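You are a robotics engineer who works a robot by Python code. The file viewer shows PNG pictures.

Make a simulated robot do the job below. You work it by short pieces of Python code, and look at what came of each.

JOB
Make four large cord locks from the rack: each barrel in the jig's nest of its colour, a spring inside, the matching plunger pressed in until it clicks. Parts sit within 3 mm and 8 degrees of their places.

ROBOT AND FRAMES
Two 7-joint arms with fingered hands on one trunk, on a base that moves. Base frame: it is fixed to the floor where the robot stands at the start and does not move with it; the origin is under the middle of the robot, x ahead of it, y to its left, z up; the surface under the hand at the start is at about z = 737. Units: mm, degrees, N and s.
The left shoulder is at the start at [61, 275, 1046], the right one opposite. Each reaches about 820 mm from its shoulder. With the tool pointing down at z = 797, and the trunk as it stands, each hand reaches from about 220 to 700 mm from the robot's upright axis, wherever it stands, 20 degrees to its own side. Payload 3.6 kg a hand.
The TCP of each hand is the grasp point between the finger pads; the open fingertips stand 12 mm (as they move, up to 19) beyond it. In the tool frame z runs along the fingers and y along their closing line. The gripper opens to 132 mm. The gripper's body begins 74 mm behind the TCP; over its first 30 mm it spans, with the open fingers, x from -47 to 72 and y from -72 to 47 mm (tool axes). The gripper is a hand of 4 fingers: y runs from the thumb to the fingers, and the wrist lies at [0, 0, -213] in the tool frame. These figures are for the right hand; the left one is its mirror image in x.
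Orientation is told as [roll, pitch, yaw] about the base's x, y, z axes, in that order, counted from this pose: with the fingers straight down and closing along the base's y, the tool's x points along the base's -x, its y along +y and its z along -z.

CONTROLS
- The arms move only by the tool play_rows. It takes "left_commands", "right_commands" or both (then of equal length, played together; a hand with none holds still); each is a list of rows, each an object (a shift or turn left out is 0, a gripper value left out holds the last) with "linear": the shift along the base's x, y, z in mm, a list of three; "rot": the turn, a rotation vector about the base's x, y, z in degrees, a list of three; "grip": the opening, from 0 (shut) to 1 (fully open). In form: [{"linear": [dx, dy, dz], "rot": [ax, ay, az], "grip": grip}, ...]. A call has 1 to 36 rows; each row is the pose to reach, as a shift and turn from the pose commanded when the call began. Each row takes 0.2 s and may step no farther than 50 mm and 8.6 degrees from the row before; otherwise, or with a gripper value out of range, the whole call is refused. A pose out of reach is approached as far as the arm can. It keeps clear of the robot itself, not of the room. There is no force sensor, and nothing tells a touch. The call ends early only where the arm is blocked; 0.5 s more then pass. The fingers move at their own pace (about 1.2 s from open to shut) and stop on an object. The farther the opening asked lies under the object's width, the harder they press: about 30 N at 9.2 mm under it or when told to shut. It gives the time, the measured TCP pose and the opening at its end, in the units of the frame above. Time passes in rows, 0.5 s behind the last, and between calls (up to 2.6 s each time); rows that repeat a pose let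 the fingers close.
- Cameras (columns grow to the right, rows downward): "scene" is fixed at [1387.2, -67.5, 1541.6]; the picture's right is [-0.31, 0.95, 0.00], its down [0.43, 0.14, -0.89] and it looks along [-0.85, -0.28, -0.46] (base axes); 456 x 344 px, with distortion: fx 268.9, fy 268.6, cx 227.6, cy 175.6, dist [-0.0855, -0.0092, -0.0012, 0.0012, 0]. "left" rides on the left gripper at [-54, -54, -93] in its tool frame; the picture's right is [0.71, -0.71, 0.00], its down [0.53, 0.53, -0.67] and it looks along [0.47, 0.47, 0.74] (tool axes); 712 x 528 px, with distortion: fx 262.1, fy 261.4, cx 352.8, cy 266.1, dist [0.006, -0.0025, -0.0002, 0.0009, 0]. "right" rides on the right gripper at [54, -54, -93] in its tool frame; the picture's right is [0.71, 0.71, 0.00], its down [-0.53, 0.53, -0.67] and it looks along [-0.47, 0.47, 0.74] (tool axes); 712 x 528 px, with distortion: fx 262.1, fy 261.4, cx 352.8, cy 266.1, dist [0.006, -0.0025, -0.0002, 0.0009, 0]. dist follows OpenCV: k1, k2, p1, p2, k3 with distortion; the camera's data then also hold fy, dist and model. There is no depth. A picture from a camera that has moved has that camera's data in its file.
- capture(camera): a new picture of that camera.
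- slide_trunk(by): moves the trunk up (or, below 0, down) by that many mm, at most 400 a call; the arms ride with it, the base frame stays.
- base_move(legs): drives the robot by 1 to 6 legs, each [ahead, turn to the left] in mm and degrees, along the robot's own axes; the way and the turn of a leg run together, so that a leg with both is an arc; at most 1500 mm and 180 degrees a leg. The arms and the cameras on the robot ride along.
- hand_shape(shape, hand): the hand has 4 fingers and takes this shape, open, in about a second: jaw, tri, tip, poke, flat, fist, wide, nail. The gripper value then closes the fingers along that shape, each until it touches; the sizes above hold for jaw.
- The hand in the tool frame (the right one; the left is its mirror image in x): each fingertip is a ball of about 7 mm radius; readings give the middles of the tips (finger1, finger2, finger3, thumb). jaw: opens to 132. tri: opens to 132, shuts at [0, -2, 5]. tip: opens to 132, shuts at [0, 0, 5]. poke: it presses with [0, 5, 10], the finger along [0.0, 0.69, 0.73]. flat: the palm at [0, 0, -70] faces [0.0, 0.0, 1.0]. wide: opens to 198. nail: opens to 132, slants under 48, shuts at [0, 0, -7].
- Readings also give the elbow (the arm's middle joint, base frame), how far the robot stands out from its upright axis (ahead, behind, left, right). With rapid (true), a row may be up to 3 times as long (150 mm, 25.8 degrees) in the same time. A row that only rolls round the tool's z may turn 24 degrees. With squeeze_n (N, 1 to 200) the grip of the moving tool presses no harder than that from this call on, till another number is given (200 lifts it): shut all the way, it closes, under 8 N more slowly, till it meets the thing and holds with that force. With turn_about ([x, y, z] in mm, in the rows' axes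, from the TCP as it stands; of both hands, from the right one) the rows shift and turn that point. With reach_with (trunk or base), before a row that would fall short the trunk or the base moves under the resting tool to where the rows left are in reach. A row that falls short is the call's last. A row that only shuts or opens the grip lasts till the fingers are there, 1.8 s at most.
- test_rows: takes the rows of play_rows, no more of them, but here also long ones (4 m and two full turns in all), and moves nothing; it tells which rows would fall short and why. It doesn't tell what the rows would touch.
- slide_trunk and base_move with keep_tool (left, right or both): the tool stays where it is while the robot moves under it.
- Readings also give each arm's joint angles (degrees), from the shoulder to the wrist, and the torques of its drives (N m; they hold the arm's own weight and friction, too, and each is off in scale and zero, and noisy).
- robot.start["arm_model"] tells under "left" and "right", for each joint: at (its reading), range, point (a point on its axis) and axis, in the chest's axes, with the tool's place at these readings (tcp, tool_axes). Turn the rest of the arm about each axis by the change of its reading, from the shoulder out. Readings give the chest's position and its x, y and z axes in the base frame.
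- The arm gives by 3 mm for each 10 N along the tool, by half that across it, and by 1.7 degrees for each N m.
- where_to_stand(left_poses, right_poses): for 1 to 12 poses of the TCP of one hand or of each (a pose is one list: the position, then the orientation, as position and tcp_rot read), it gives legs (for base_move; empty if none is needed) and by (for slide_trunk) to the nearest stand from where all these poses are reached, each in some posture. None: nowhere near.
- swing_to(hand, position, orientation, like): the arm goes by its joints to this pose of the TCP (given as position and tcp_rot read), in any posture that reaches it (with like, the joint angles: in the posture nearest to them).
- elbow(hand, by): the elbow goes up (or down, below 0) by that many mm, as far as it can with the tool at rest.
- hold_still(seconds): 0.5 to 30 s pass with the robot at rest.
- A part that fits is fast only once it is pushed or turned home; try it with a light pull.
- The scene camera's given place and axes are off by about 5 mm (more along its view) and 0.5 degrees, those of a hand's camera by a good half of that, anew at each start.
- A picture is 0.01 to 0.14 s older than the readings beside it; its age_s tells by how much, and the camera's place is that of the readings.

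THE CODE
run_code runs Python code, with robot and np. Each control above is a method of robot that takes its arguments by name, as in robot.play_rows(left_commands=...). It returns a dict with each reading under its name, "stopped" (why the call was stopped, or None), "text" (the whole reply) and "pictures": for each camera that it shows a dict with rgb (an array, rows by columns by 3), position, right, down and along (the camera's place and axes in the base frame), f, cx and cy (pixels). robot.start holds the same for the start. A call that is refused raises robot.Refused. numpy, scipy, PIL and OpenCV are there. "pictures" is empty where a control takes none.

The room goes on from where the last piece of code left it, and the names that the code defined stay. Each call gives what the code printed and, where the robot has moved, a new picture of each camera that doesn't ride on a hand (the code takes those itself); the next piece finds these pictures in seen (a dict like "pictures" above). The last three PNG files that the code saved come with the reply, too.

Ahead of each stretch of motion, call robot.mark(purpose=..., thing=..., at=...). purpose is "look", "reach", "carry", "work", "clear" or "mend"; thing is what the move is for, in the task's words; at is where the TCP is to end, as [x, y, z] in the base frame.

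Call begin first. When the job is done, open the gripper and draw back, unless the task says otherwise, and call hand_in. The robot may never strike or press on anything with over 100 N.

Request:
begin()

```text
The code runs in /workdir/runs/start0.
t: 0.0
left_position: [416.6, 41.0, 1038.6]
left_tcp_rot: [0.0, 0.1, 0.0]
left_gripper_width: 132.0
left_shape: jaw
left_fingertips: [[-72.7, 0.9, 4.8], [-0.8, 72.9, 5.0], [73.3, 0.0, 4.9], [0.8, -72.6, 5.7]]
left_joint angles: [110.0, 34.3, -58.1, 87.8, -71.6, 108.8, -7.3]
left_joint torques: [13.04, 4.24, 5.1, -0.45, 0.03, 0.06, 0.03]
left_elbow: [355.2, 303.6, 1150.7]
right_position: [504.5, -284.0, 1024.3]
right_tcp_rot: [0.1, 0.2, 0.0]
right_gripper_width: 131.9
right_shape: jaw
right_fingertips: [[72.4, -0.2, 5.5], [0.4, 71.7, 5.3], [-71.9, 0.0, 5.2], [-1.0, -73.0, 5.3]]
right_joint angles: [94.3, 61.1, -51.9, 84.4, 99.3, -115.2, -42.3]
right_joint torques: [12.5, 3.16, 5.23, -0.06, 0.03, -0.08, 0.01]
right_elbow: [309.2, -459.6, 1112.6]
trunk travel left (down, up): [-300.0, 376.0]
robot x, y, heading: [1.0, -3.4, -0.1]
stands out: [585.0, 250.0, 370.0, 530.0]
chest position: [21.4, -1.5, 1023.1]
chest axes: [[0.9953, 0.0, -0.0964], [0.0, 1.0, 0.0], [0.0964, 0.0, 0.9953]]
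at 0 s; pictures: scene
```

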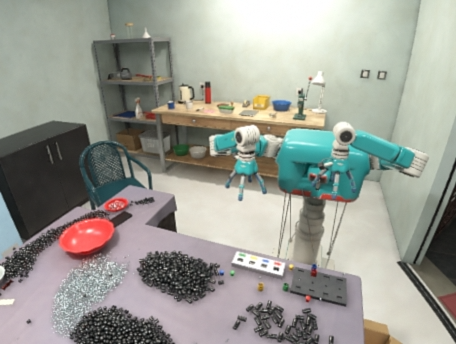

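```python
from PIL import Image
import cv2, json
print(robot.start.keys())
print(robot.start['arm_model'])
def cap(c):
    r=robot.capture(camera=c)
    return r
for c in ['scene','left','right']:
    r=cap(c); p=r['pictures'][c]
    print({k:v for k,v in p.items() if k!='rgb'})
    globals()['p_'+c]=p
Image.fromarray(p_left['rgb']).resize((1424,1056),Image.LANCZOS).save('l.png')
Image.fromarray(p_right['rgb']).resize((1424,1056),Image.LANCZOS).save('r.png')
Image.fromarray(p_scene['rgb'][225:344,195:375]).resize((1440,952),Image.BICUBIC).save('s.png')
```

```text
dict_keys(['stopped', 'text', 't', 'left_position', 'left_tcp_rot', 'left_gripper_width', 'left_shape', 'left_fingertips', 'left_joint angles', 'left_joint torques', 'left_elbow', 'right_position', 'right_tcp_rot', 'right_gripper_width', 'right_shape', 'right_fingertips', 'right_joint angles', 'right_joint torques', 'right_elbow', 'trunk travel left (down, up)', 'robot x, y, heading', 'stands out', 'chest position', 'chest axes', 'pictures', 'arm_model'])
{'left': {'at': [110.0, 34.26, -58.09, 87.76, -71.58, 108.76, -7.27], 'range': [[-66.0, 170.0], [-23.0, 147.0], [-147.0, 147.0], [2.0, 144.0], [-164.0, 164.0], [-115.0, 115.0], [-172.0, 172.0]], 'point': [[18.8, 214.6, 1.4], [37.6, 274.7, 27.2], [121.7, 291.9, 64.7], [319.3, 304.4, 161.3], [353.5, 224.3, 203.1], [370.7, 40.3, 268.1], [376.1, 40.3, 213.3]], 'axis': [[0.0003, -0.9553, -0.2955], [-0.3431, -0.2777, 0.8973], [-0.8978, -0.1839, -0.4001], [0.4372, -0.2627, -0.8602], [-0.0881, 0.9393, -0.3316], [0.9873, 0.1264, 0.0959], [-0.0966, -0.0001, 0.9953]], 'slides': [False, False, False, False, False, False, False], 'tcp': [391.3, 40.4, 56.2], 'tool_axes': [[-0.9953, 0.0001, -0.0966], [0.0, 1.0, 0.0001], [0.0966, 0.0001, -0.9953]]}, 'right': {'at': [94.31, 61.13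, -51.92, 84.45, 99.29, -115.22, -42.34], 'range': [[-66.0, 170.0], [-23.0, 147.0], [-147.0, 147.0], [2.0, 144.0], [-164.0, 164.0], [-115.0, 115.0], [-172.0, 172.0]], 'point': [[18.8, -214.6, 1.4], [38.8, -276.2, 22.1], [106.0, -336.7, 46.2], [277.2, -456.6, 115.9], [348.7, -415.8, 166.5], [459.4, -284.7, 261.0], [464.7, -284.7, 206.3]], 'axis': [[-0.0003, -0.9553, 0.2955], [0.0761, -0.2947, -0.9526], [0.7178, -0.6469, 0.2575], [-0.4868, -0.2019, 0.8499], [0.5649, 0.6693, 0.4826], [0.7361, -0.6731, 0.0718], [0.0966, -0.0005, -0.9953]], 'slides': [False, False, False, False, False, False, False], 'tcp': [479.9, -284.8, 49.1], 'tool_axes': [[-0.9953, -0.0006, -0.0966], [-0.0005, 1.0, -0.0006], [0.0966, -0.0005, -0.9953]]}}
{'position': array([1387.2,  -67.5, 1541.6]), 'right': array([-0.3108,  0.9505,  0.    ]), 'down': array([ 0.4339,  0.1419, -0.8897]), 'along': array([-0.8457, -0.2765, -0.4565]), 'f': 268.9, 'cx': 227.6, 'cy': 175.6, 'fy': 268.6, 'dist': array([-0.0855, -0.0092, -0.0012,  0.0012,  0.    ]), 'model': 'radial', 'age_s': 0.065}
{'position': array([ 470.5,  -13.3, 1131.3]), 'right': array([-7.074e-01, -7.069e-01,  5.000e-04]), 'down': array([-0.5254,  0.5263,  0.6686]), 'along': array([-0.4729,  0.4727, -0.7436]), 'f': 262.1, 'cx': 352.8, 'cy': 266.1, 'fy': 261.4, 'dist': array([ 0.006 , -0.0025, -0.0002,  0.0009,  0.    ]), 'model': 'radial', 'age_s': 0.018}
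{'position': array([ 451.1, -339.4, 1114.8]), 'right': array([-0.708 ,  0.7062,  0.0012]), 'down': array([0.5261, 0.5263, 0.668 ]), 'along': array([ 0.4712,  0.4736, -0.7441]), 'f': 262.1, 'cx': 352.8, 'cy': 266.1, 'fy': 261.4, 'dist': array([ 0.006 , -0.0025, -0.0002,  0.0009,  0.    ]), 'model': 'radial', 'age_s': 0.029}
at 0 s; pictures: l.png, r.png, s.png
```

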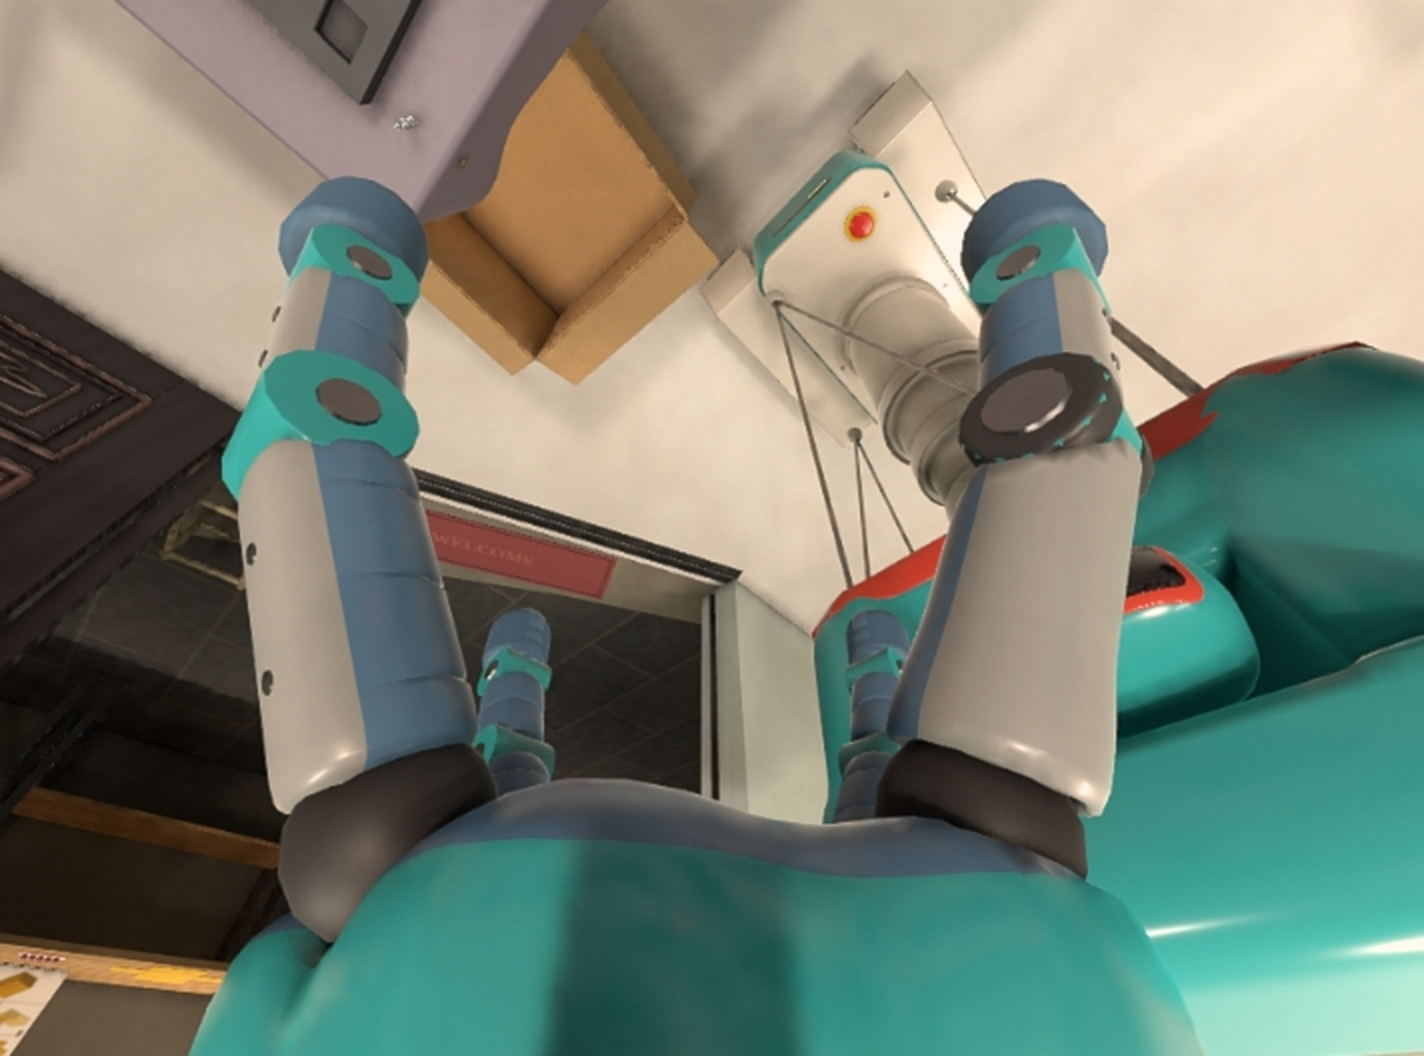

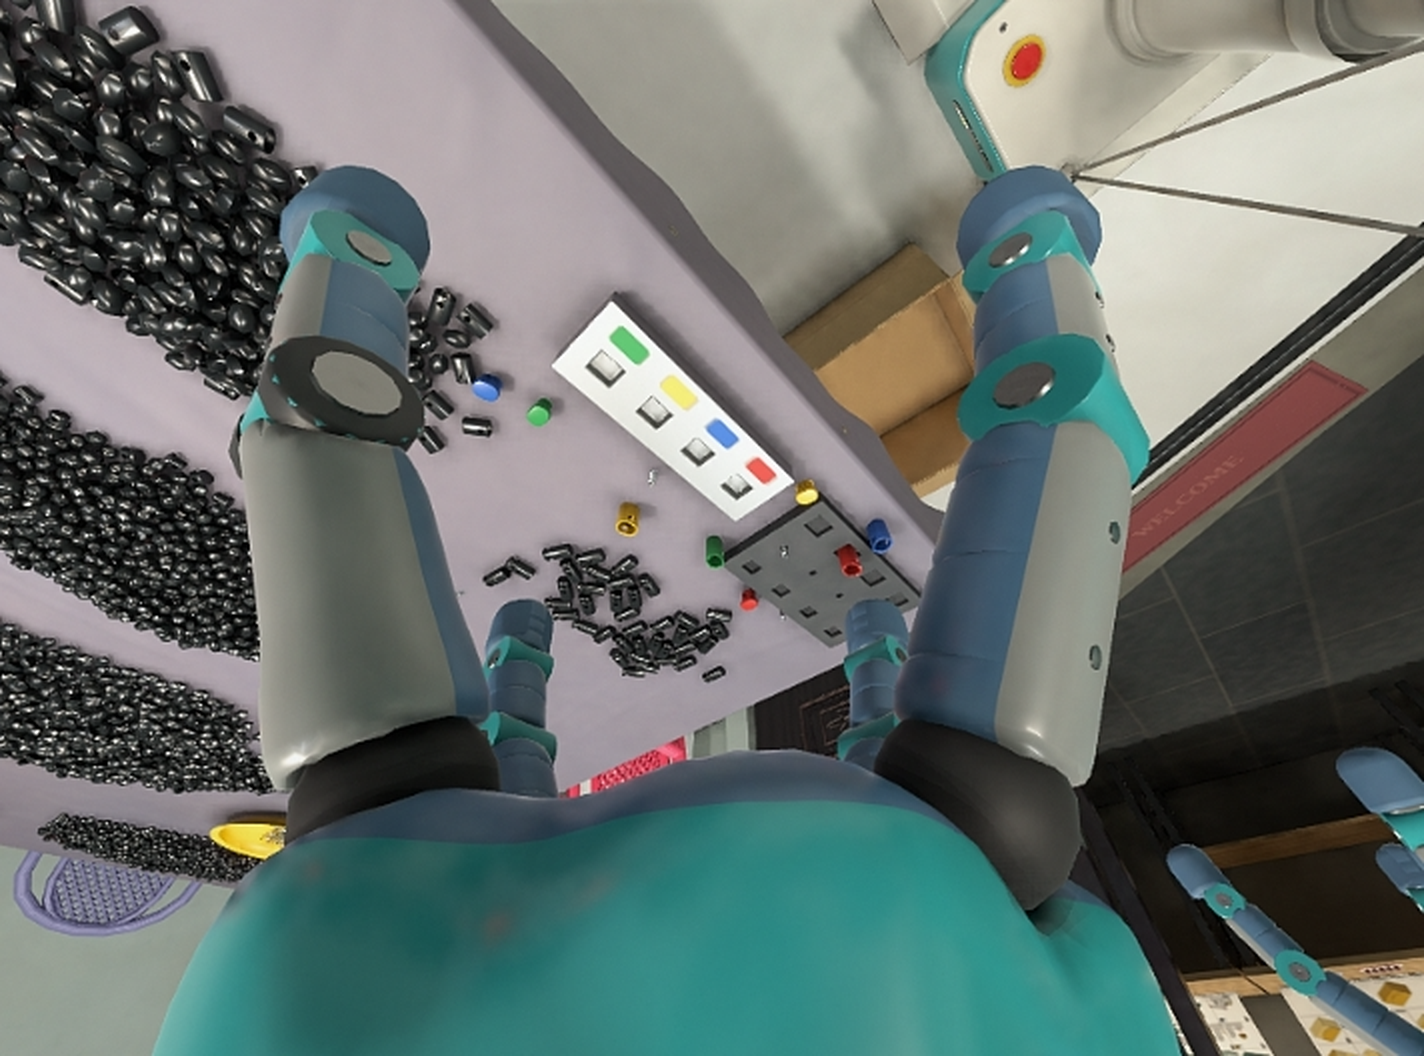

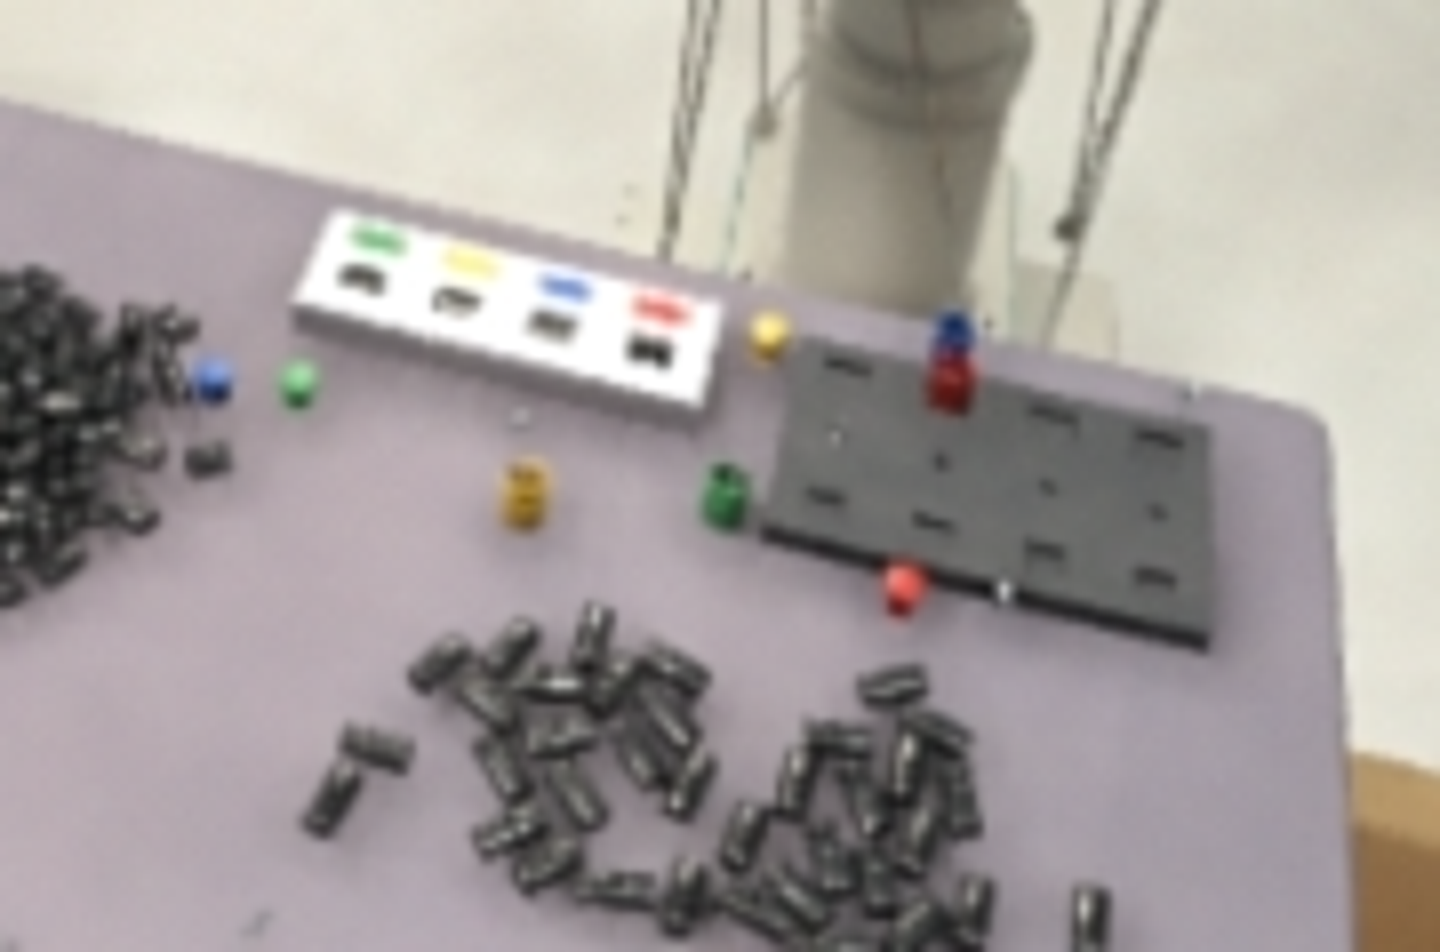

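```python
def ray(p,u,v):
    K=np.array([[p['f'],0,p['cx']],[0,p['fy'],p['cy']],[0,0,1]])
    x=cv2.undistortPoints(np.array([[[u,v]]],float),K,np.array(p['dist'],float))[0,0]
    d=x[0]*np.array(p['right'])+x[1]*np.array(p['down'])+np.array(p['along'])
    return d/np.linalg.norm(d)
def hit(p,u,v,z):
    d=ray(p,u,v); o=np.array(p['position']); return o+d*(z-o[2])/d[2]
def proj(p,P):
    P=np.atleast_2d(np.array(P,float))-np.array(p['position'])
    R=np.array([p['right'],p['down'],p['along']])
    Q=P@R.T
    K=np.array([[p['f'],0,p['cx']],[0,p['fy'],p['cy']],[0,0,1]])
    uv=cv2.projectPoints(Q.reshape(-1,1,3),np.zeros(3),np.zeros(3),K,np.array(p['dist'],float))[0].reshape(-1,2)
    return uv
def tri(obs):
    A=np.zeros((3,3));b=np.zeros(3)
    for p,u,v in obs:
        d=ray(p,u,v);M=np.eye(3)-np.outer(d,d);A+=M;b+=M@np.array(p['position'])
    X=np.linalg.solve(A,b)
    return X,[ (proj(p,X)[0]-[u,v]).round(1) for p,u,v in obs]
def crop(p,x0,y0,x1,y1,s,name,grid=10,pts=None):
    im=cv2.resize(np.ascontiguousarray(p['rgb'][y0:y1,x0:x1]),None,fx=s,fy=s,interpolation=cv2.INTER_CUBIC)
    if grid:
        for x in range((x0//grid+1)*grid,x1,grid):
            X=int((x-x0+.5)*s); cv2.line(im,(X,0),(X,8),(255,255,0),1); cv2.putText(im,str(x),(X-12,20),0,.38,(255,255,0),1)
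        for y in range((y0//grid+1)*grid,y1,grid):
            Y=int((y-y0+.5)*s); cv2.line(im,(0,Y),(8,Y),(255,255,0),1); cv2.putText(im,str(y),(10,Y+4),0,.38,(255,255,0),1)
    if pts is not None:
        for u,v in pts:
            cv2.circle(im,(int(round((u-x0+.5)*s-.5)),int(round((v-y0+.5)*s-.5))),2,(255,0,255),-1)
    Image.fromarray(im).save(name)
crop(p_right,225,135,385,285,8,'a.png')
crop(p_right,340,220,480,335,10,'b.png')
crop(p_left,120,0,260,100,8,'c.png')
```

```text
at 0 s; pictures: a.png, b.png, c.png
```

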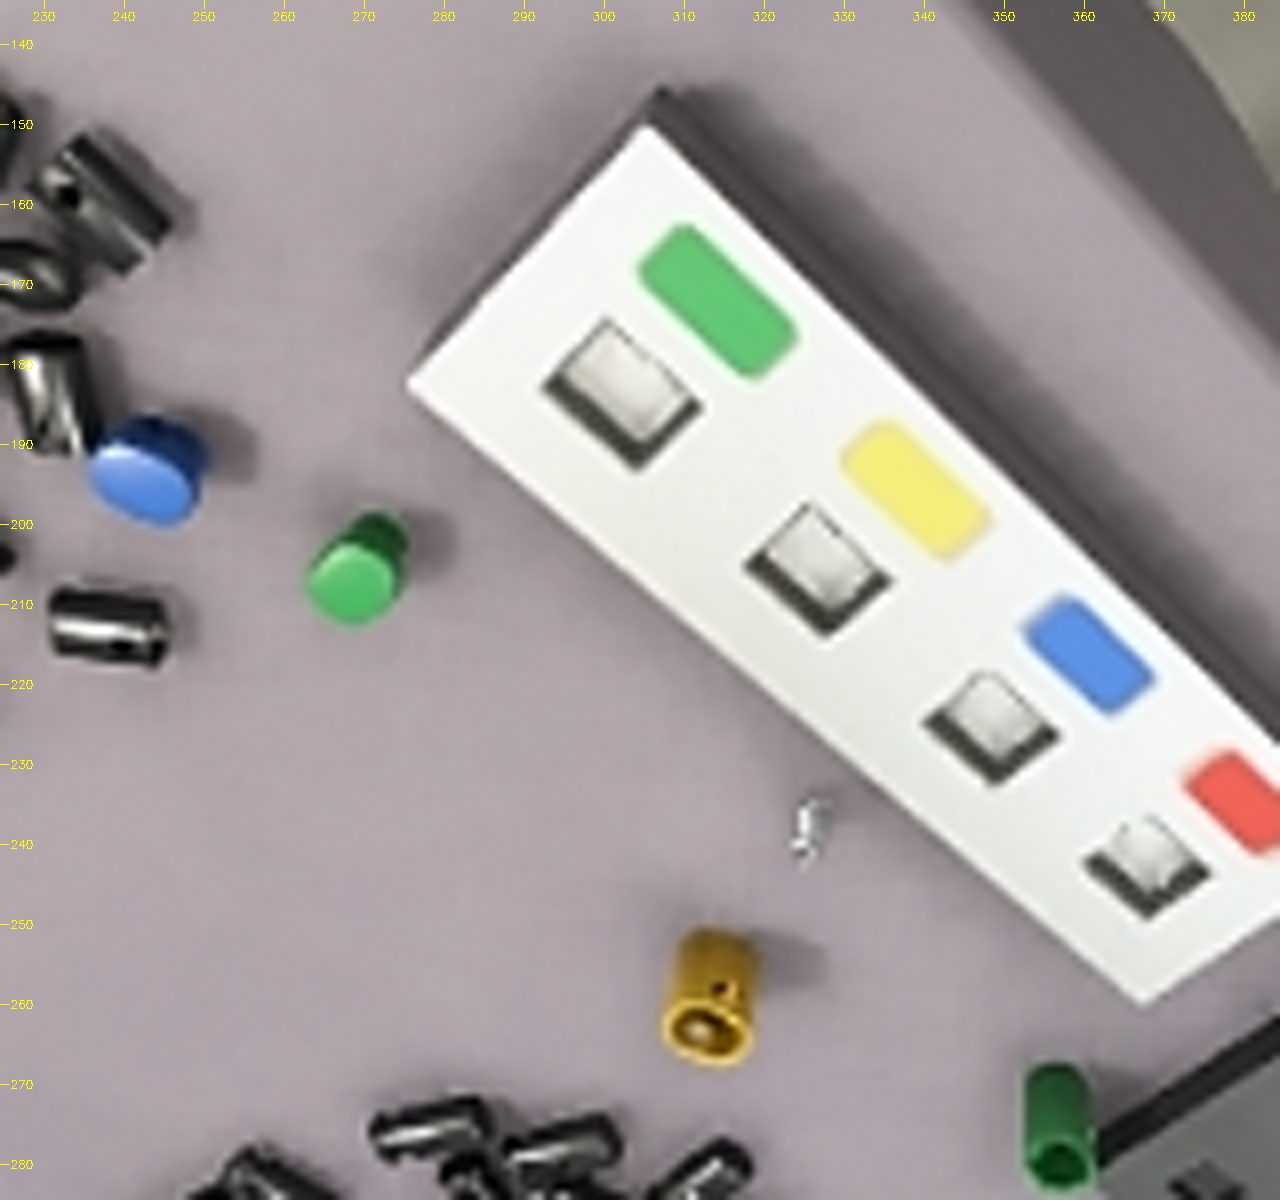

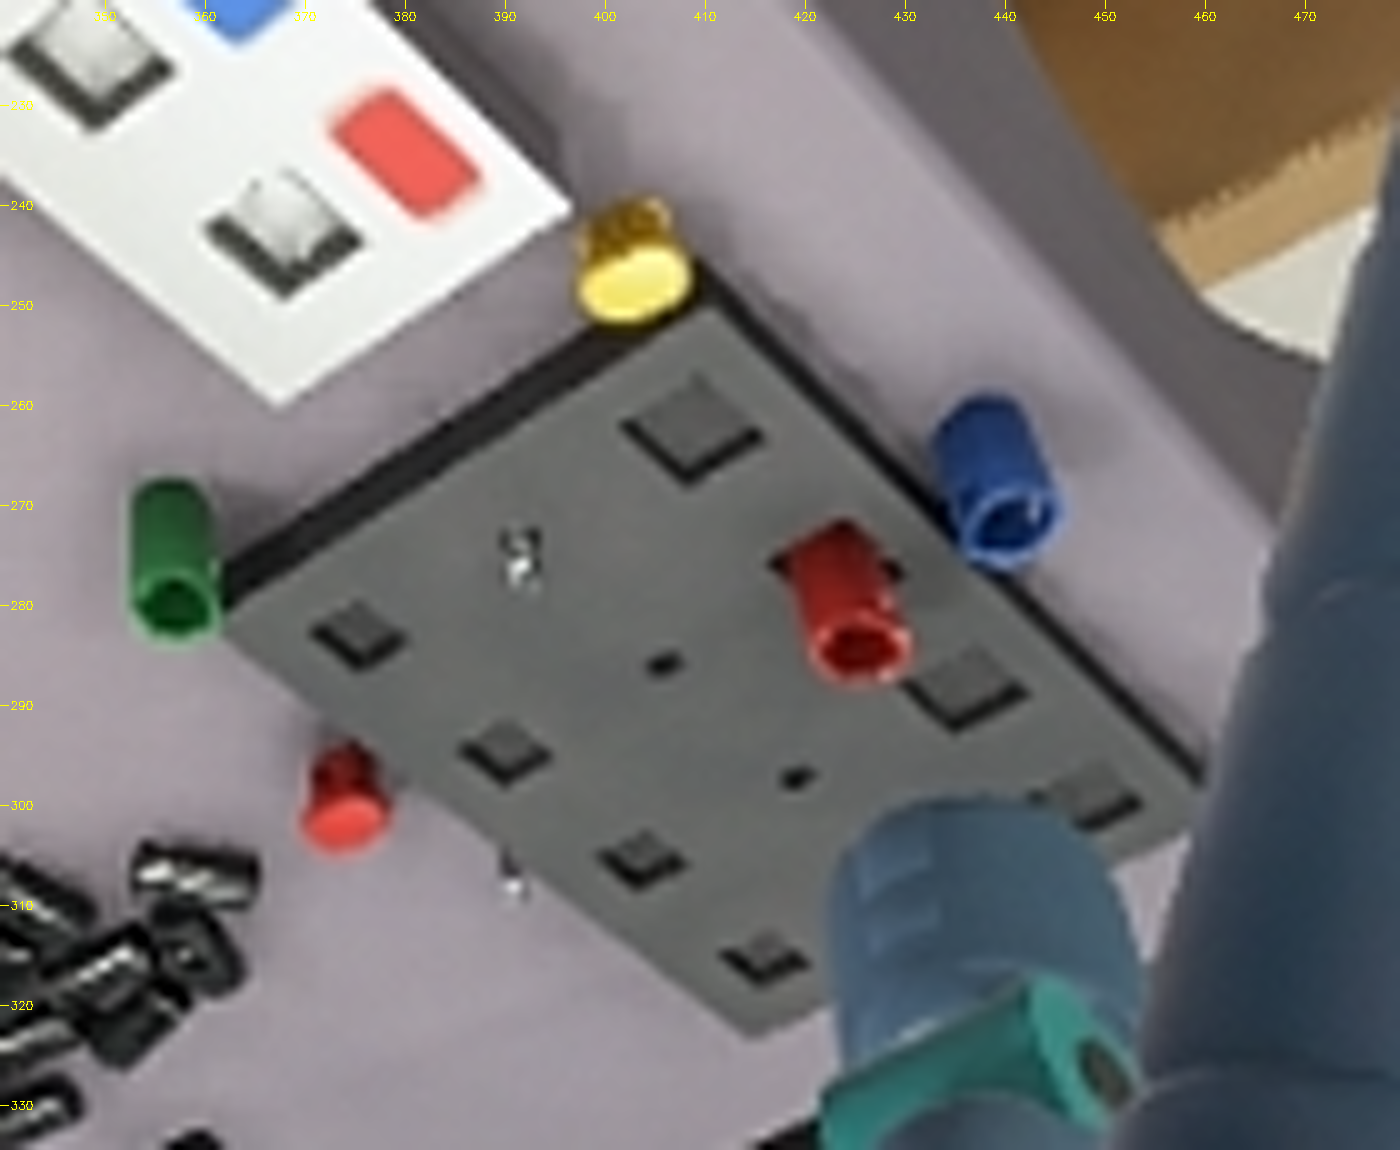

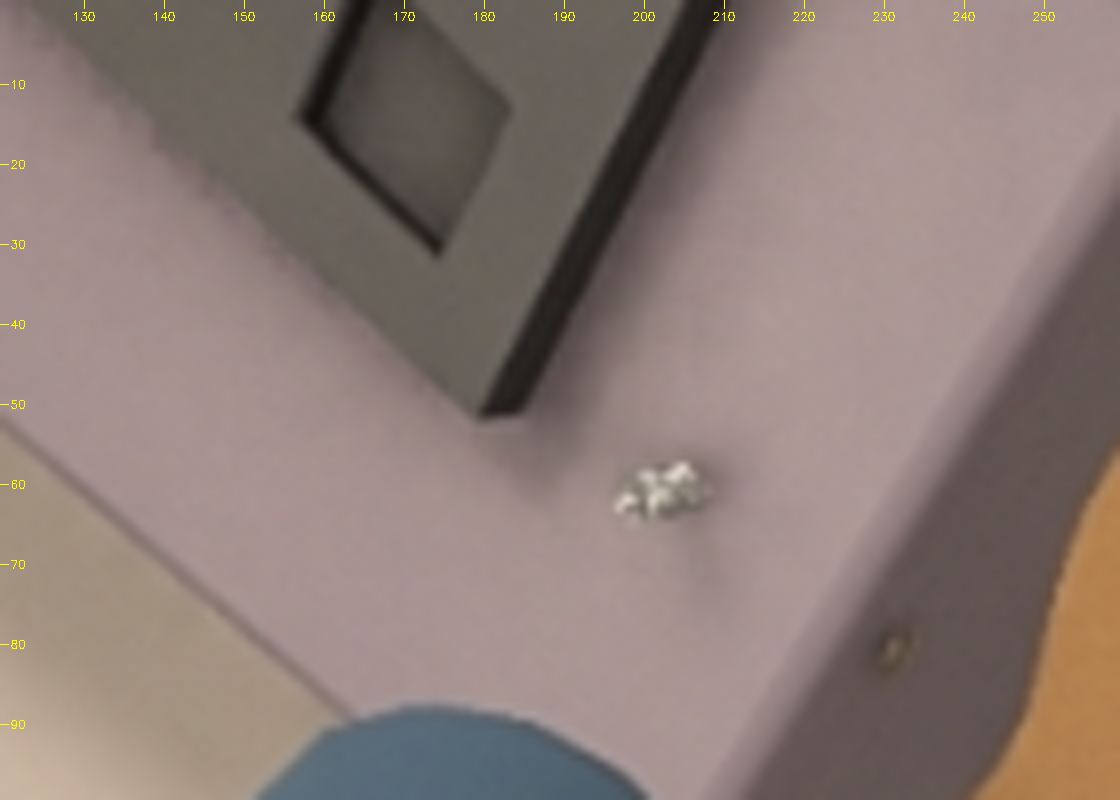

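```python
def S(X,Y): return (p_scene,195+X/8-.5,225+Y/8-.5)
def Rr(u,v): return (p_right,u,v)
np.set_printoptions(suppress=True,precision=1,linewidth=160)
items={'jig1':((333,210),(305.3,150)),'jig2':((722,298),(396.7,240.3)),'jig3':((705,408),(367.3,260.3)),'jig4':((292,300),(275.3,182.2)),
'nestG':((362,278),(302.3,183.8)),'nestY':((456,301),(326.8,205.6)),'nestB':((553,324),(348.5,225.5)),'nestR':((650,350),(367.8,242.8)),
'rack1':((803,335),(410.5,250)),'rack2':((762,522),(361.5,281)),'rack3':((1208,635),(415,323)),
'plB':((212,374),(242.5,195)),'plG':((298,378),(268.6,207.3)),'plY':((770,327),(403,247.8)),'plR':((905,582),(374,301)),
'baY':((526,472),(313,263.3)),'baG':((726,474),(357,280)),'baB':((955,322),(440.2,272)),'baR':((952,365),(425.6,284.3)),
'sp1':((520,416),(325.5,238.5)),'sp2':((837,434),(391.7,275.5)),'sp3':((1005,590),(390.7,307.5))}
for k,(s,r) in items.items():
    X,e=tri([S(*s),Rr(*r)]); print(k,X,e)
print(tri([S(1192,392),(p_left,202,61)]))
print(tri([S(1212,425),(p_left,179.5,51.5)]))
print(hit(p_left,185,51,737),hit(p_left,179.5,51.5,747),hit(p_left,206,59.5,737))
```

```text
jig1 [ 575.9 -298.4  758.1] [array([-0.6, -0. ]), array([1.9, 1. ])]
jig2 [581.9 -97.9 759.6] [array([-1. ,  0.4]), array([2.2, 1.2])]
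jig3 [649.9 -96.4 754.2] [array([-1.1,  0.4]), array([2.2, 1.2])]
jig4 [ 641.6 -300.5  756.3] [array([-0.8, -0.1]), array([2.1, 1. ])]
nestG [ 616.4 -271.7  756. ] [array([-0.8, -0. ]), array([2., 1.])]
nestY [ 617.8 -223.4  755.8] [array([-0.9,  0.1]), array([2.1, 1.1])]
nestB [ 619.7 -174.7  756.4] [array([-1. ,  0.2]), array([2.2, 1.1])]
nestR [ 621.8 -126.5  755.4] [array([-0.9,  0.3]), array([2. , 1.1])]
rack1 [582.6 -56.1 747.5] [array([-0.8,  0.4]), array([1.8, 1. ])]
rack2 [700.2 -60.9 746. ] [array([-0.7,  0.3]), array([1.2, 0.7])]
rack3 [708.5 131.4 745.7] [array([-0.8,  0.6]), array([1.3, 0.9])]
plB [ 695.5 -323.5  752. ] [array([-0.8, -0.1]), array([2. , 0.9])]
plG [ 685.5 -284.   752. ] [array([-0.9, -0.1]), array([2.2, 1. ])]
plY [587.1 -72.7 752.3] [array([-0.9,  0.4]), array([2.1, 1.1])]
plR [720.3   1.2 750.1] [array([-1.3,  0.6]), array([2. , 1.2])]
baY [ 718.4 -167.   763.3] [array([-1. ,  0.1]), array([1.9, 0.9])]
baG [693.  -80.6 762.7] [array([-0.9,  0.3]), array([1.6, 0.9])]
baB [569.4  13.8 763. ] [array([-0.9,  0.6]), array([2.1, 1.2])]
baR [604.4  13.8 770. ] [array([-0.7,  0.4]), array([1.5, 0.9])]
sp1 [ 671.8 -179.3  745.8] [array([-1.1,  0.2]), array([2.1, 1.1])]
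sp2 [644.8 -34.1 751.5] [array([-0.8,  0.4]), array([1.6, 0.9])]
sp3 [710.5  44.5 748.2] [array([-1.1,  0.6]), array([1.7, 1. ])]
(array([572.8, 127.7, 755.4]), [array([-0.6,  0. ]), array([-0.9,  1.9])])
(array([593.5, 136.1, 757.3]), [array([-0.5,  0. ]), array([-0.8,  1.6])])
[595.7 137.1 737. ] [596.8 138.1 747. ] [575.  127.4 737. ]
at 0 s; pictures: none, as the robot has not moved
```

```python
for nm,p,uv in [('box L corner',p_left,(686/2,215/2)),('box L c2',p_left,(537/2,358/2)),('flap',p_left,(718/2,262/2)),('flap2',p_left,(578/2,384/2)),('box R',p_right,(910/2,242/2)),('boxR2',p_right,(945/2,283/2)),('basefrontL',p_left,(757/2,245/2)),('basefrontL2',p_left,(845/2,152/2)),('foot',p_left,(703/2,288/2)),('foot2',p_left,(908/2,72/2)),('basefrontR',p_right,(927/2,60/2))]:
    print(nm,[hit(p,*uv,z) for z in (0,100,200,300)])
print('table edge',hit(p_right,460/2,0,737),hit(p_right,900/2,480/2,737),hit(p_left,207,98,737))
print(tri([(p_left,686/2,215/2),(p_right,945/2,283/2)]))
poses=[[616,-272,760,0,0,90],[622,-126,760,0,0,90],[718,-167,750,0,0,90],[695,-323,750,0,0,90],[720,1,750,0,0,90],[575,127,750,0,0,90],[710,44,750,0,0,90]]
for yaw in (90,0,-90):
    r=robot.where_to_stand(right_poses=[q[:5]+[yaw] for q in poses]); print(yaw,r['text'] if isinstance(r,dict) else r)
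```

```text
box L corner [array([344.2, 164.7,   0. ]), array([355.4, 149. , 100. ]), array([366.6, 133.2, 200. ]), array([377.7, 117.5, 300. ])]
box L c2 [array([388. , 601.1,   0. ]), array([395.3, 546.8, 100. ]), array([402.6, 492.5, 200. ]), array([409.9, 438.2, 300. ])]
flap [array([243.5, 178.6,   0. ]), array([263.6, 161.6, 100. ]), array([283.7, 144.7, 200. ]), array([303.7, 127.7, 300. ])]
flap2 [array([286.4, 587.6,   0. ]), array([302.7, 534.5, 100. ]), array([319. , 481.4, 200. ]), array([335.2, 428.3, 300. ])]
box R [array([356.2, 117.9,   0. ]), array([364.7,  76.9, 100. ]), array([373.2,  35.8, 200. ]), array([381.7,  -5.2, 300. ])]
boxR2 [array([345.2, 233.1,   0. ]), array([354.7, 181.7, 100. ]), array([364.2, 130.4, 200. ]), array([373.7,  79. , 300. ])]
basefrontL [array([211.7, 104.1,   0. ]), array([234.6,  93.7, 100. ]), array([257.5,  83.4, 200. ]), array([280.4,  73. , 300. ])]
basefrontL2 [array([ 213.2, -101.4,    0. ]), array([235.9, -93.6, 100. ]), array([258.7, -85.8, 200. ]), array([281.4, -78. , 300. ])]
foot [array([230.2, 234.2,   0. ]), array([251.4, 212.3, 100. ]), array([272.7, 190.4, 200. ]), array([293.9, 168.5, 300. ])]
foot2 [array([ 228.9, -234.2,    0. ]), array([ 250.2, -214.7,  100. ]), array([ 271.6, -195.2,  200. ]), array([ 292.9, -175.7,  300. ])]
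basefrontR [array([203.3, -93.2,   0. ]), array([ 225.5, -115.3,  100. ]), array([ 247.8, -137.4,  200. ]), array([ 270. , -159.5,  300. ])]
table edge [ 522.5 -443.2  737. ] [524.2 -21.1 737. ] [557.  164.2 737. ]
(array([364.5, 134.6, 191.5]), [array([0.2, 0.3]), array([-0.3,  0.2])])
90 legs: [[0.0, -45.0], [106.1, 0.0], [0.0, 105.0]]
by: 0.0
0 legs: [[0.0, -45.0], [106.1, 0.0], [0.0, 105.0]]
by: 0.0
-90 legs: [[0.0, -45.0], [106.1, 0.0], [0.0, 105.0]]
by: 0.0
at 0 s; pictures: scene
```

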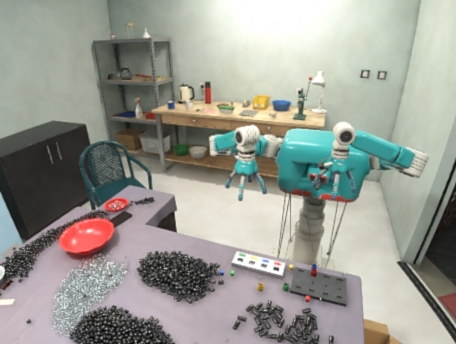

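```python
robot.mark(purpose="reach",thing="red barrel",at=[557,155,1024])
r=robot.base_move(legs=[[0,45]])
print(r['text'])
pics={}
pics['start']=p_right
pics['t0']=cap('right')['pictures']['right']
Image.fromarray(pics['t0']['rgb']).resize((1424,1056),Image.LANCZOS).save('r.png')
```

```text
t: 3.0
left_position: [294.9, 295.6, 1039.6]
left_tcp_rot: [0.0, 0.1, 44.8]
left_gripper_width: 132.0
left_shape: jaw
left_fingertips: [[-72.7, 0.9, 4.8], [-0.8, 72.9, 5.0], [73.3, 0.0, 4.9], [0.8, -72.6, 5.7]]
left_joint angles: [110.0, 34.4, -58.0, 87.9, -71.5, 108.8, -7.3]
left_joint torques: [13.19, 4.52, 4.79, -1.25, -0.09, -0.05, -0.11]
left_elbow: [65.1, 439.7, 1151.3]
right_position: [585.2, 126.4, 1021.8]
right_tcp_rot: [0.0, 0.1, 44.8]
right_gripper_width: 131.9
right_shape: jaw
right_fingertips: [[72.4, -0.2, 5.5], [0.4, 71.7, 5.3], [-71.9, 0.0, 5.2], [-1.0, -73.0, 5.3]]
right_joint angles: [94.3, 61.0, -51.9, 84.5, 99.3, -115.3, -42.1]
right_joint torques: [12.16, 2.76, 5.1, -0.64, -0.04, -0.06, -0.05]
right_elbow: [566.2, -131.7, 1111.7]
trunk travel left (down, up): [-300.0, 376.0]
robot x, y, heading: [22.2, -26.1, 44.8]
stands out: [584.0, 259.0, 371.0, 529.0]
chest position: [40.3, -12.1, 1023.5]
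chest axes: [[0.7073, 0.7004, -0.0961], [-0.7036, 0.7106, 0.0001], [0.0683, 0.0676, 0.9954]]
at 3 s; pictures: scene, r.png
```

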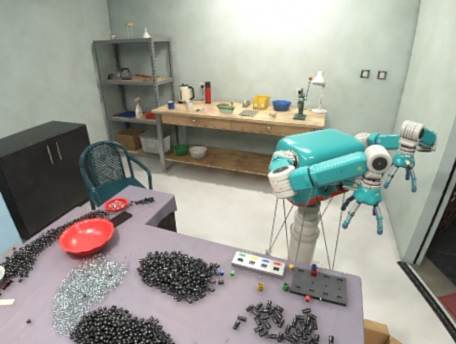

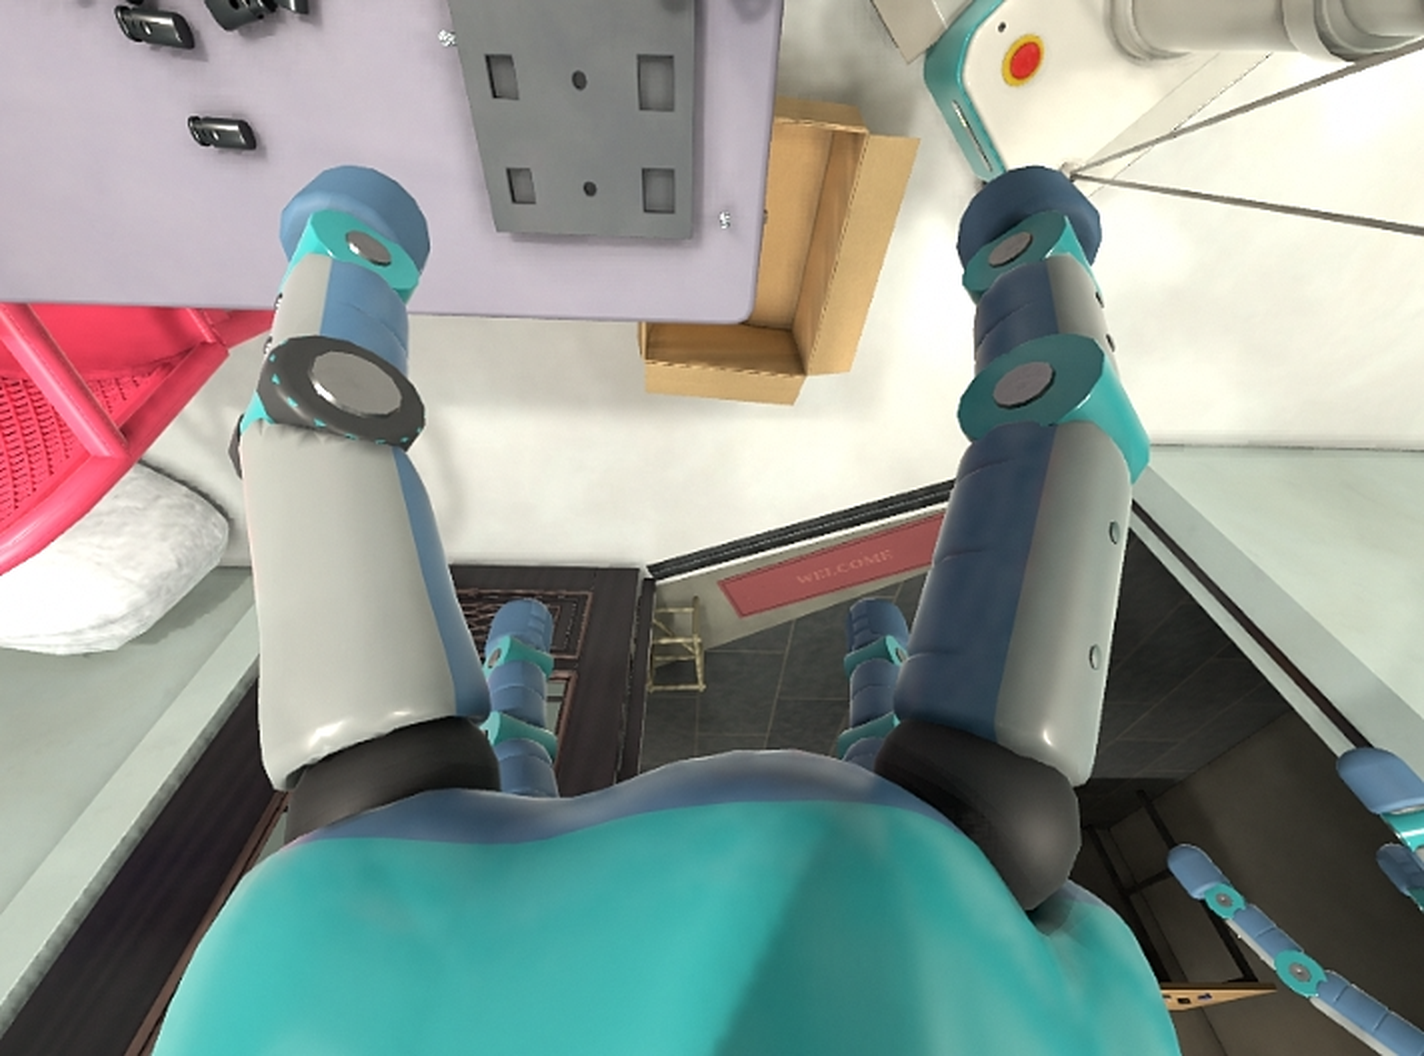

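```python
from scipy.spatial.transform import Rotation as Rot
R0=np.diag([-1.,1,-1])
def Rm(rpy): return Rot.from_euler('xyz',rpy,degrees=True).as_matrix()@R0
def rpy_of(R): return Rot.from_matrix(R@R0).as_euler('xyz',degrees=True)
r=robot.hand_shape(shape='tip',hand='right')
print(r['text'])
def snap(name):
    r=robot.capture(camera='right'); p=r['pictures']['right']
    p=dict(p); p['read']={k:v for k,v in r.items() if k.startswith('right_')}
    pics[name]=p; return p
p=snap('t1'); print(p['read'],p['position'])
Image.fromarray(p['rgb']).resize((1424,1056),Image.LANCZOS).save('r.png')
```

```text
t: 3.9
left_position: [295.3, 294.9, 1039.5]
left_tcp_rot: [0.0, 0.1, 44.7]
left_gripper_width: 132.0
left_shape: jaw
left_fingertips: [[-72.7, 0.9, 4.8], [-0.8, 72.9, 5.0], [73.3, 0.0, 4.9], [0.8, -72.6, 5.7]]
left_joint angles: [109.9, 34.5, -58.0, 88.0, -71.5, 108.8, -7.3]
left_joint torques: [12.78, 4.63, 5.37, -0.26, 0.02, -0.04, 0.1]
left_elbow: [70.5, 440.6, 1152.0]
right_position: [586.1, 127.1, 1023.6]
right_tcp_rot: [-0.1, 0.2, 44.6]
right_gripper_width: 132.0
right_shape: tip
right_fingertips: [[94.2, -0.5, -9.2], [0.4, 71.7, 5.3], [-95.3, -0.3, -9.2], [-1.0, -73.0, 5.3]]
right_joint angles: [94.5, 60.8, -52.0, 84.2, 99.2, -115.3, -42.2]
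right_joint torques: [11.86, 3.49, 5.43, 0.05, 0.11, 0.01, 0.03]
right_elbow: [566.2, -131.7, 1111.7]
trunk travel left (down, up): [-300.0, 376.0]
robot x, y, heading: [22.1, -26.0, 44.7]
stands out: [610.0, 260.0, 372.0, 528.0]
chest position: [40.5, -11.7, 1023.5]
chest axes: [[0.7088, 0.6988, -0.0966], [-0.7021, 0.7121, 0.0], [0.0687, 0.0678, 0.9953]]
{} [ 585.    50.2 1114.9]
at 4 s; pictures: scene, r.png
```

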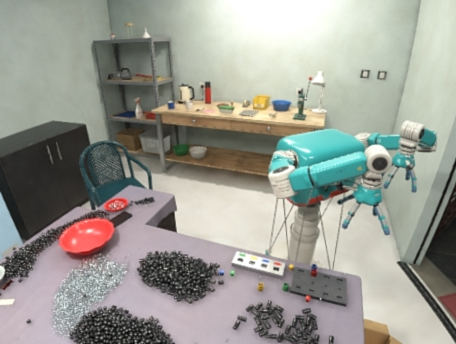

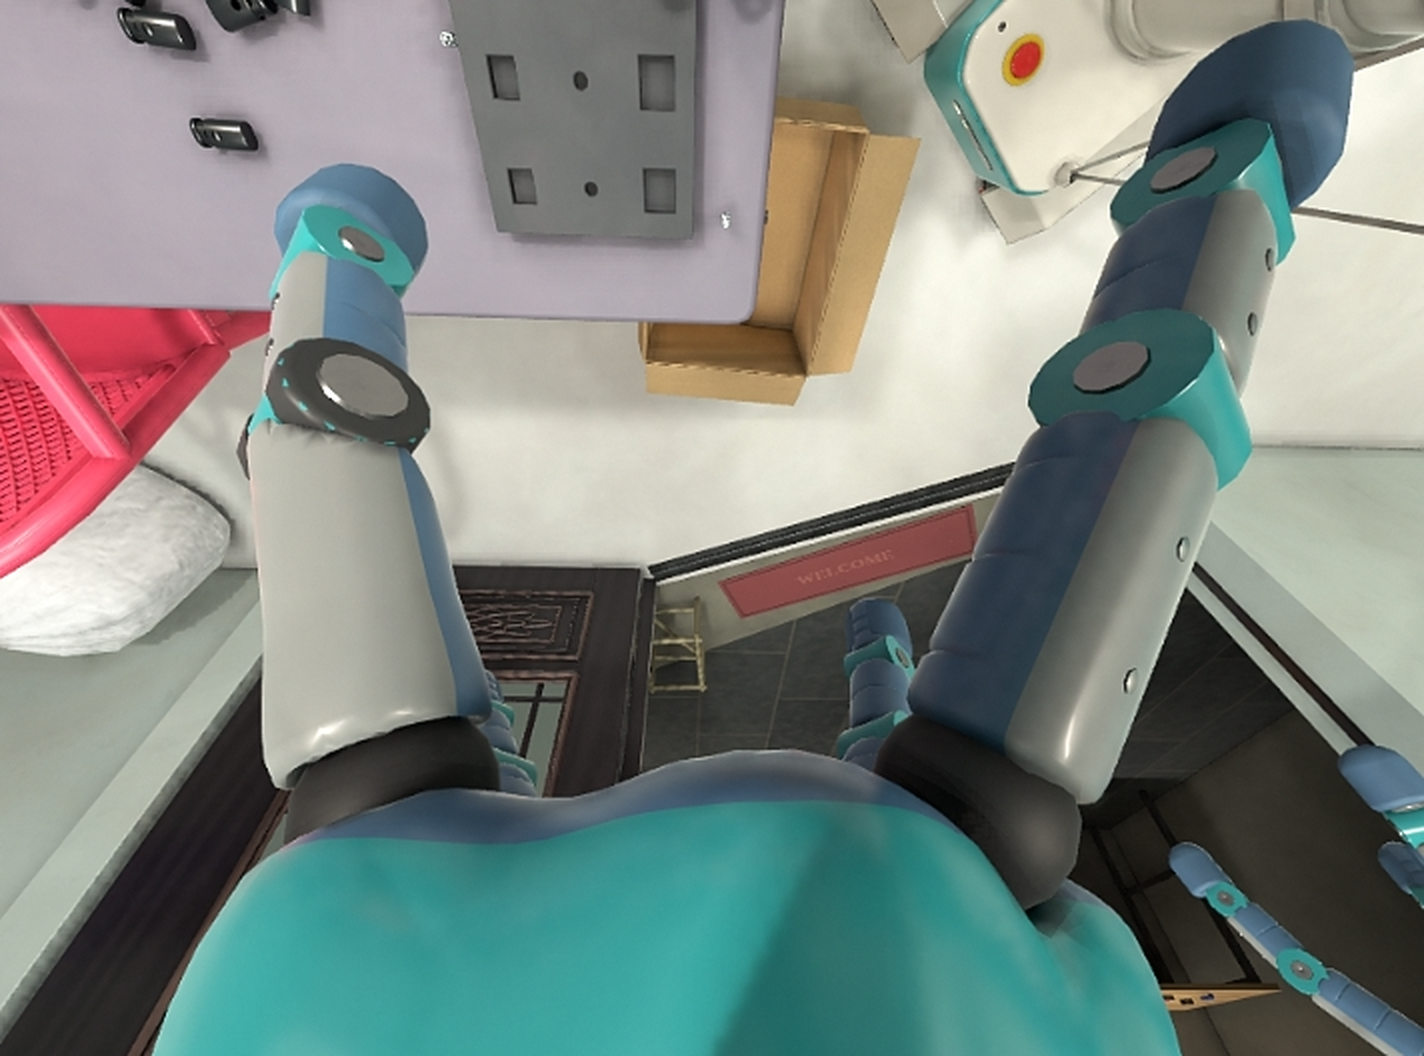

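```python
np.set_printoptions(suppress=True,precision=2,linewidth=160)
for k in ('start','t0','t1'):
    p=pics[k]; print(k,p['position'],np.array(p['right']).round(5).tolist(),np.array(p['along']).round(5).tolist())
r=robot.capture(camera='right'); print(r.keys(), r['text'])
def ortho(p,c,z,half=15,s=10,interp=cv2.INTER_CUBIC):
    # top view: picture up = +x, picture left = +y
    n=int(2*half*s); a=(np.arange(n)-(n-1)/2)/s
    X=c[0]-a[:,None]+0*a[None,:]; Y=c[1]-a[None,:]+0*a[:,None]
    P=np.stack([X,Y,np.full_like(X,z)],-1).reshape(-1,3)
    uv=fproj(p,P).reshape(n,n,2).astype(np.float32)
    return cv2.remap(np.ascontiguousarray(p['rgb']),uv[...,0],uv[...,1],interp)
def fproj(p,P):
    Q=(np.atleast_2d(P)-np.array(p['position']))@np.array([p['right'],p['down'],p['along']]).T
    x=Q[:,0]/Q[:,2]; y=Q[:,1]/Q[:,2]; k1,k2,p1,p2,k3=p['dist']; r2=x*x+y*y
    d=1+k1*r2+k2*r2*r2
    xd=x*d+2*p1*x*y+p2*(r2+2*x*x); yd=y*d+p1*(r2+2*y*y)+2*p2*x*y
    return np.stack([p['f']*xd+p['cx'],p['fy']*yd+p['cy']],-1)
zs={'plB':753,'plG':753,'plY':753,'plR':753,'baY':763,'baG':763,'baB':763,'baR':769}
tiles=[]
for k,z in zs.items():
    c=hit(p_right,*items[k][1],z); print(k,c)
    t=ortho(p_right,c,z,16,10); cv2.putText(t,k,(5,20),0,.7,(255,255,255),2); tiles.append(t)
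Image.fromarray(np.vstack([np.hstack(tiles[:4]),np.hstack(tiles[4:])])).save('a.png')
Image.fromarray(ortho(p_right,(640,-100),747,260,2.4)).save('b.png')
```

```text
start [ 451.1 -339.4 1114.8] [-0.708, 0.7062, 0.0012] [0.4712, 0.4736, -0.7441]
t0 [ 584.5   49.8 1114.7] [-1.0, 0.0053, 0.0004] [0.0033, 0.6686, -0.7436]
t1 [ 585.    50.2 1114.9] [-1.0, 0.0074, 0.0005] [0.0047, 0.6679, -0.7442]
dict_keys(['stopped', 'text', 'taken', 'pictures']) taken
plB [ 695.7  -326.34  753.  ]
plG [ 685.8  -287.48  753.  ]
plY [587.89 -77.67 753.  ]
plR [718.62  -7.37 753.  ]
baY [ 719.41 -170.53  763.  ]
baG [693.31 -84.75 763.  ]
baB [570.52   8.53 763.  ]
baR [605.52  10.78 769.  ]
at 4 s; pictures: a.png, b.png
```

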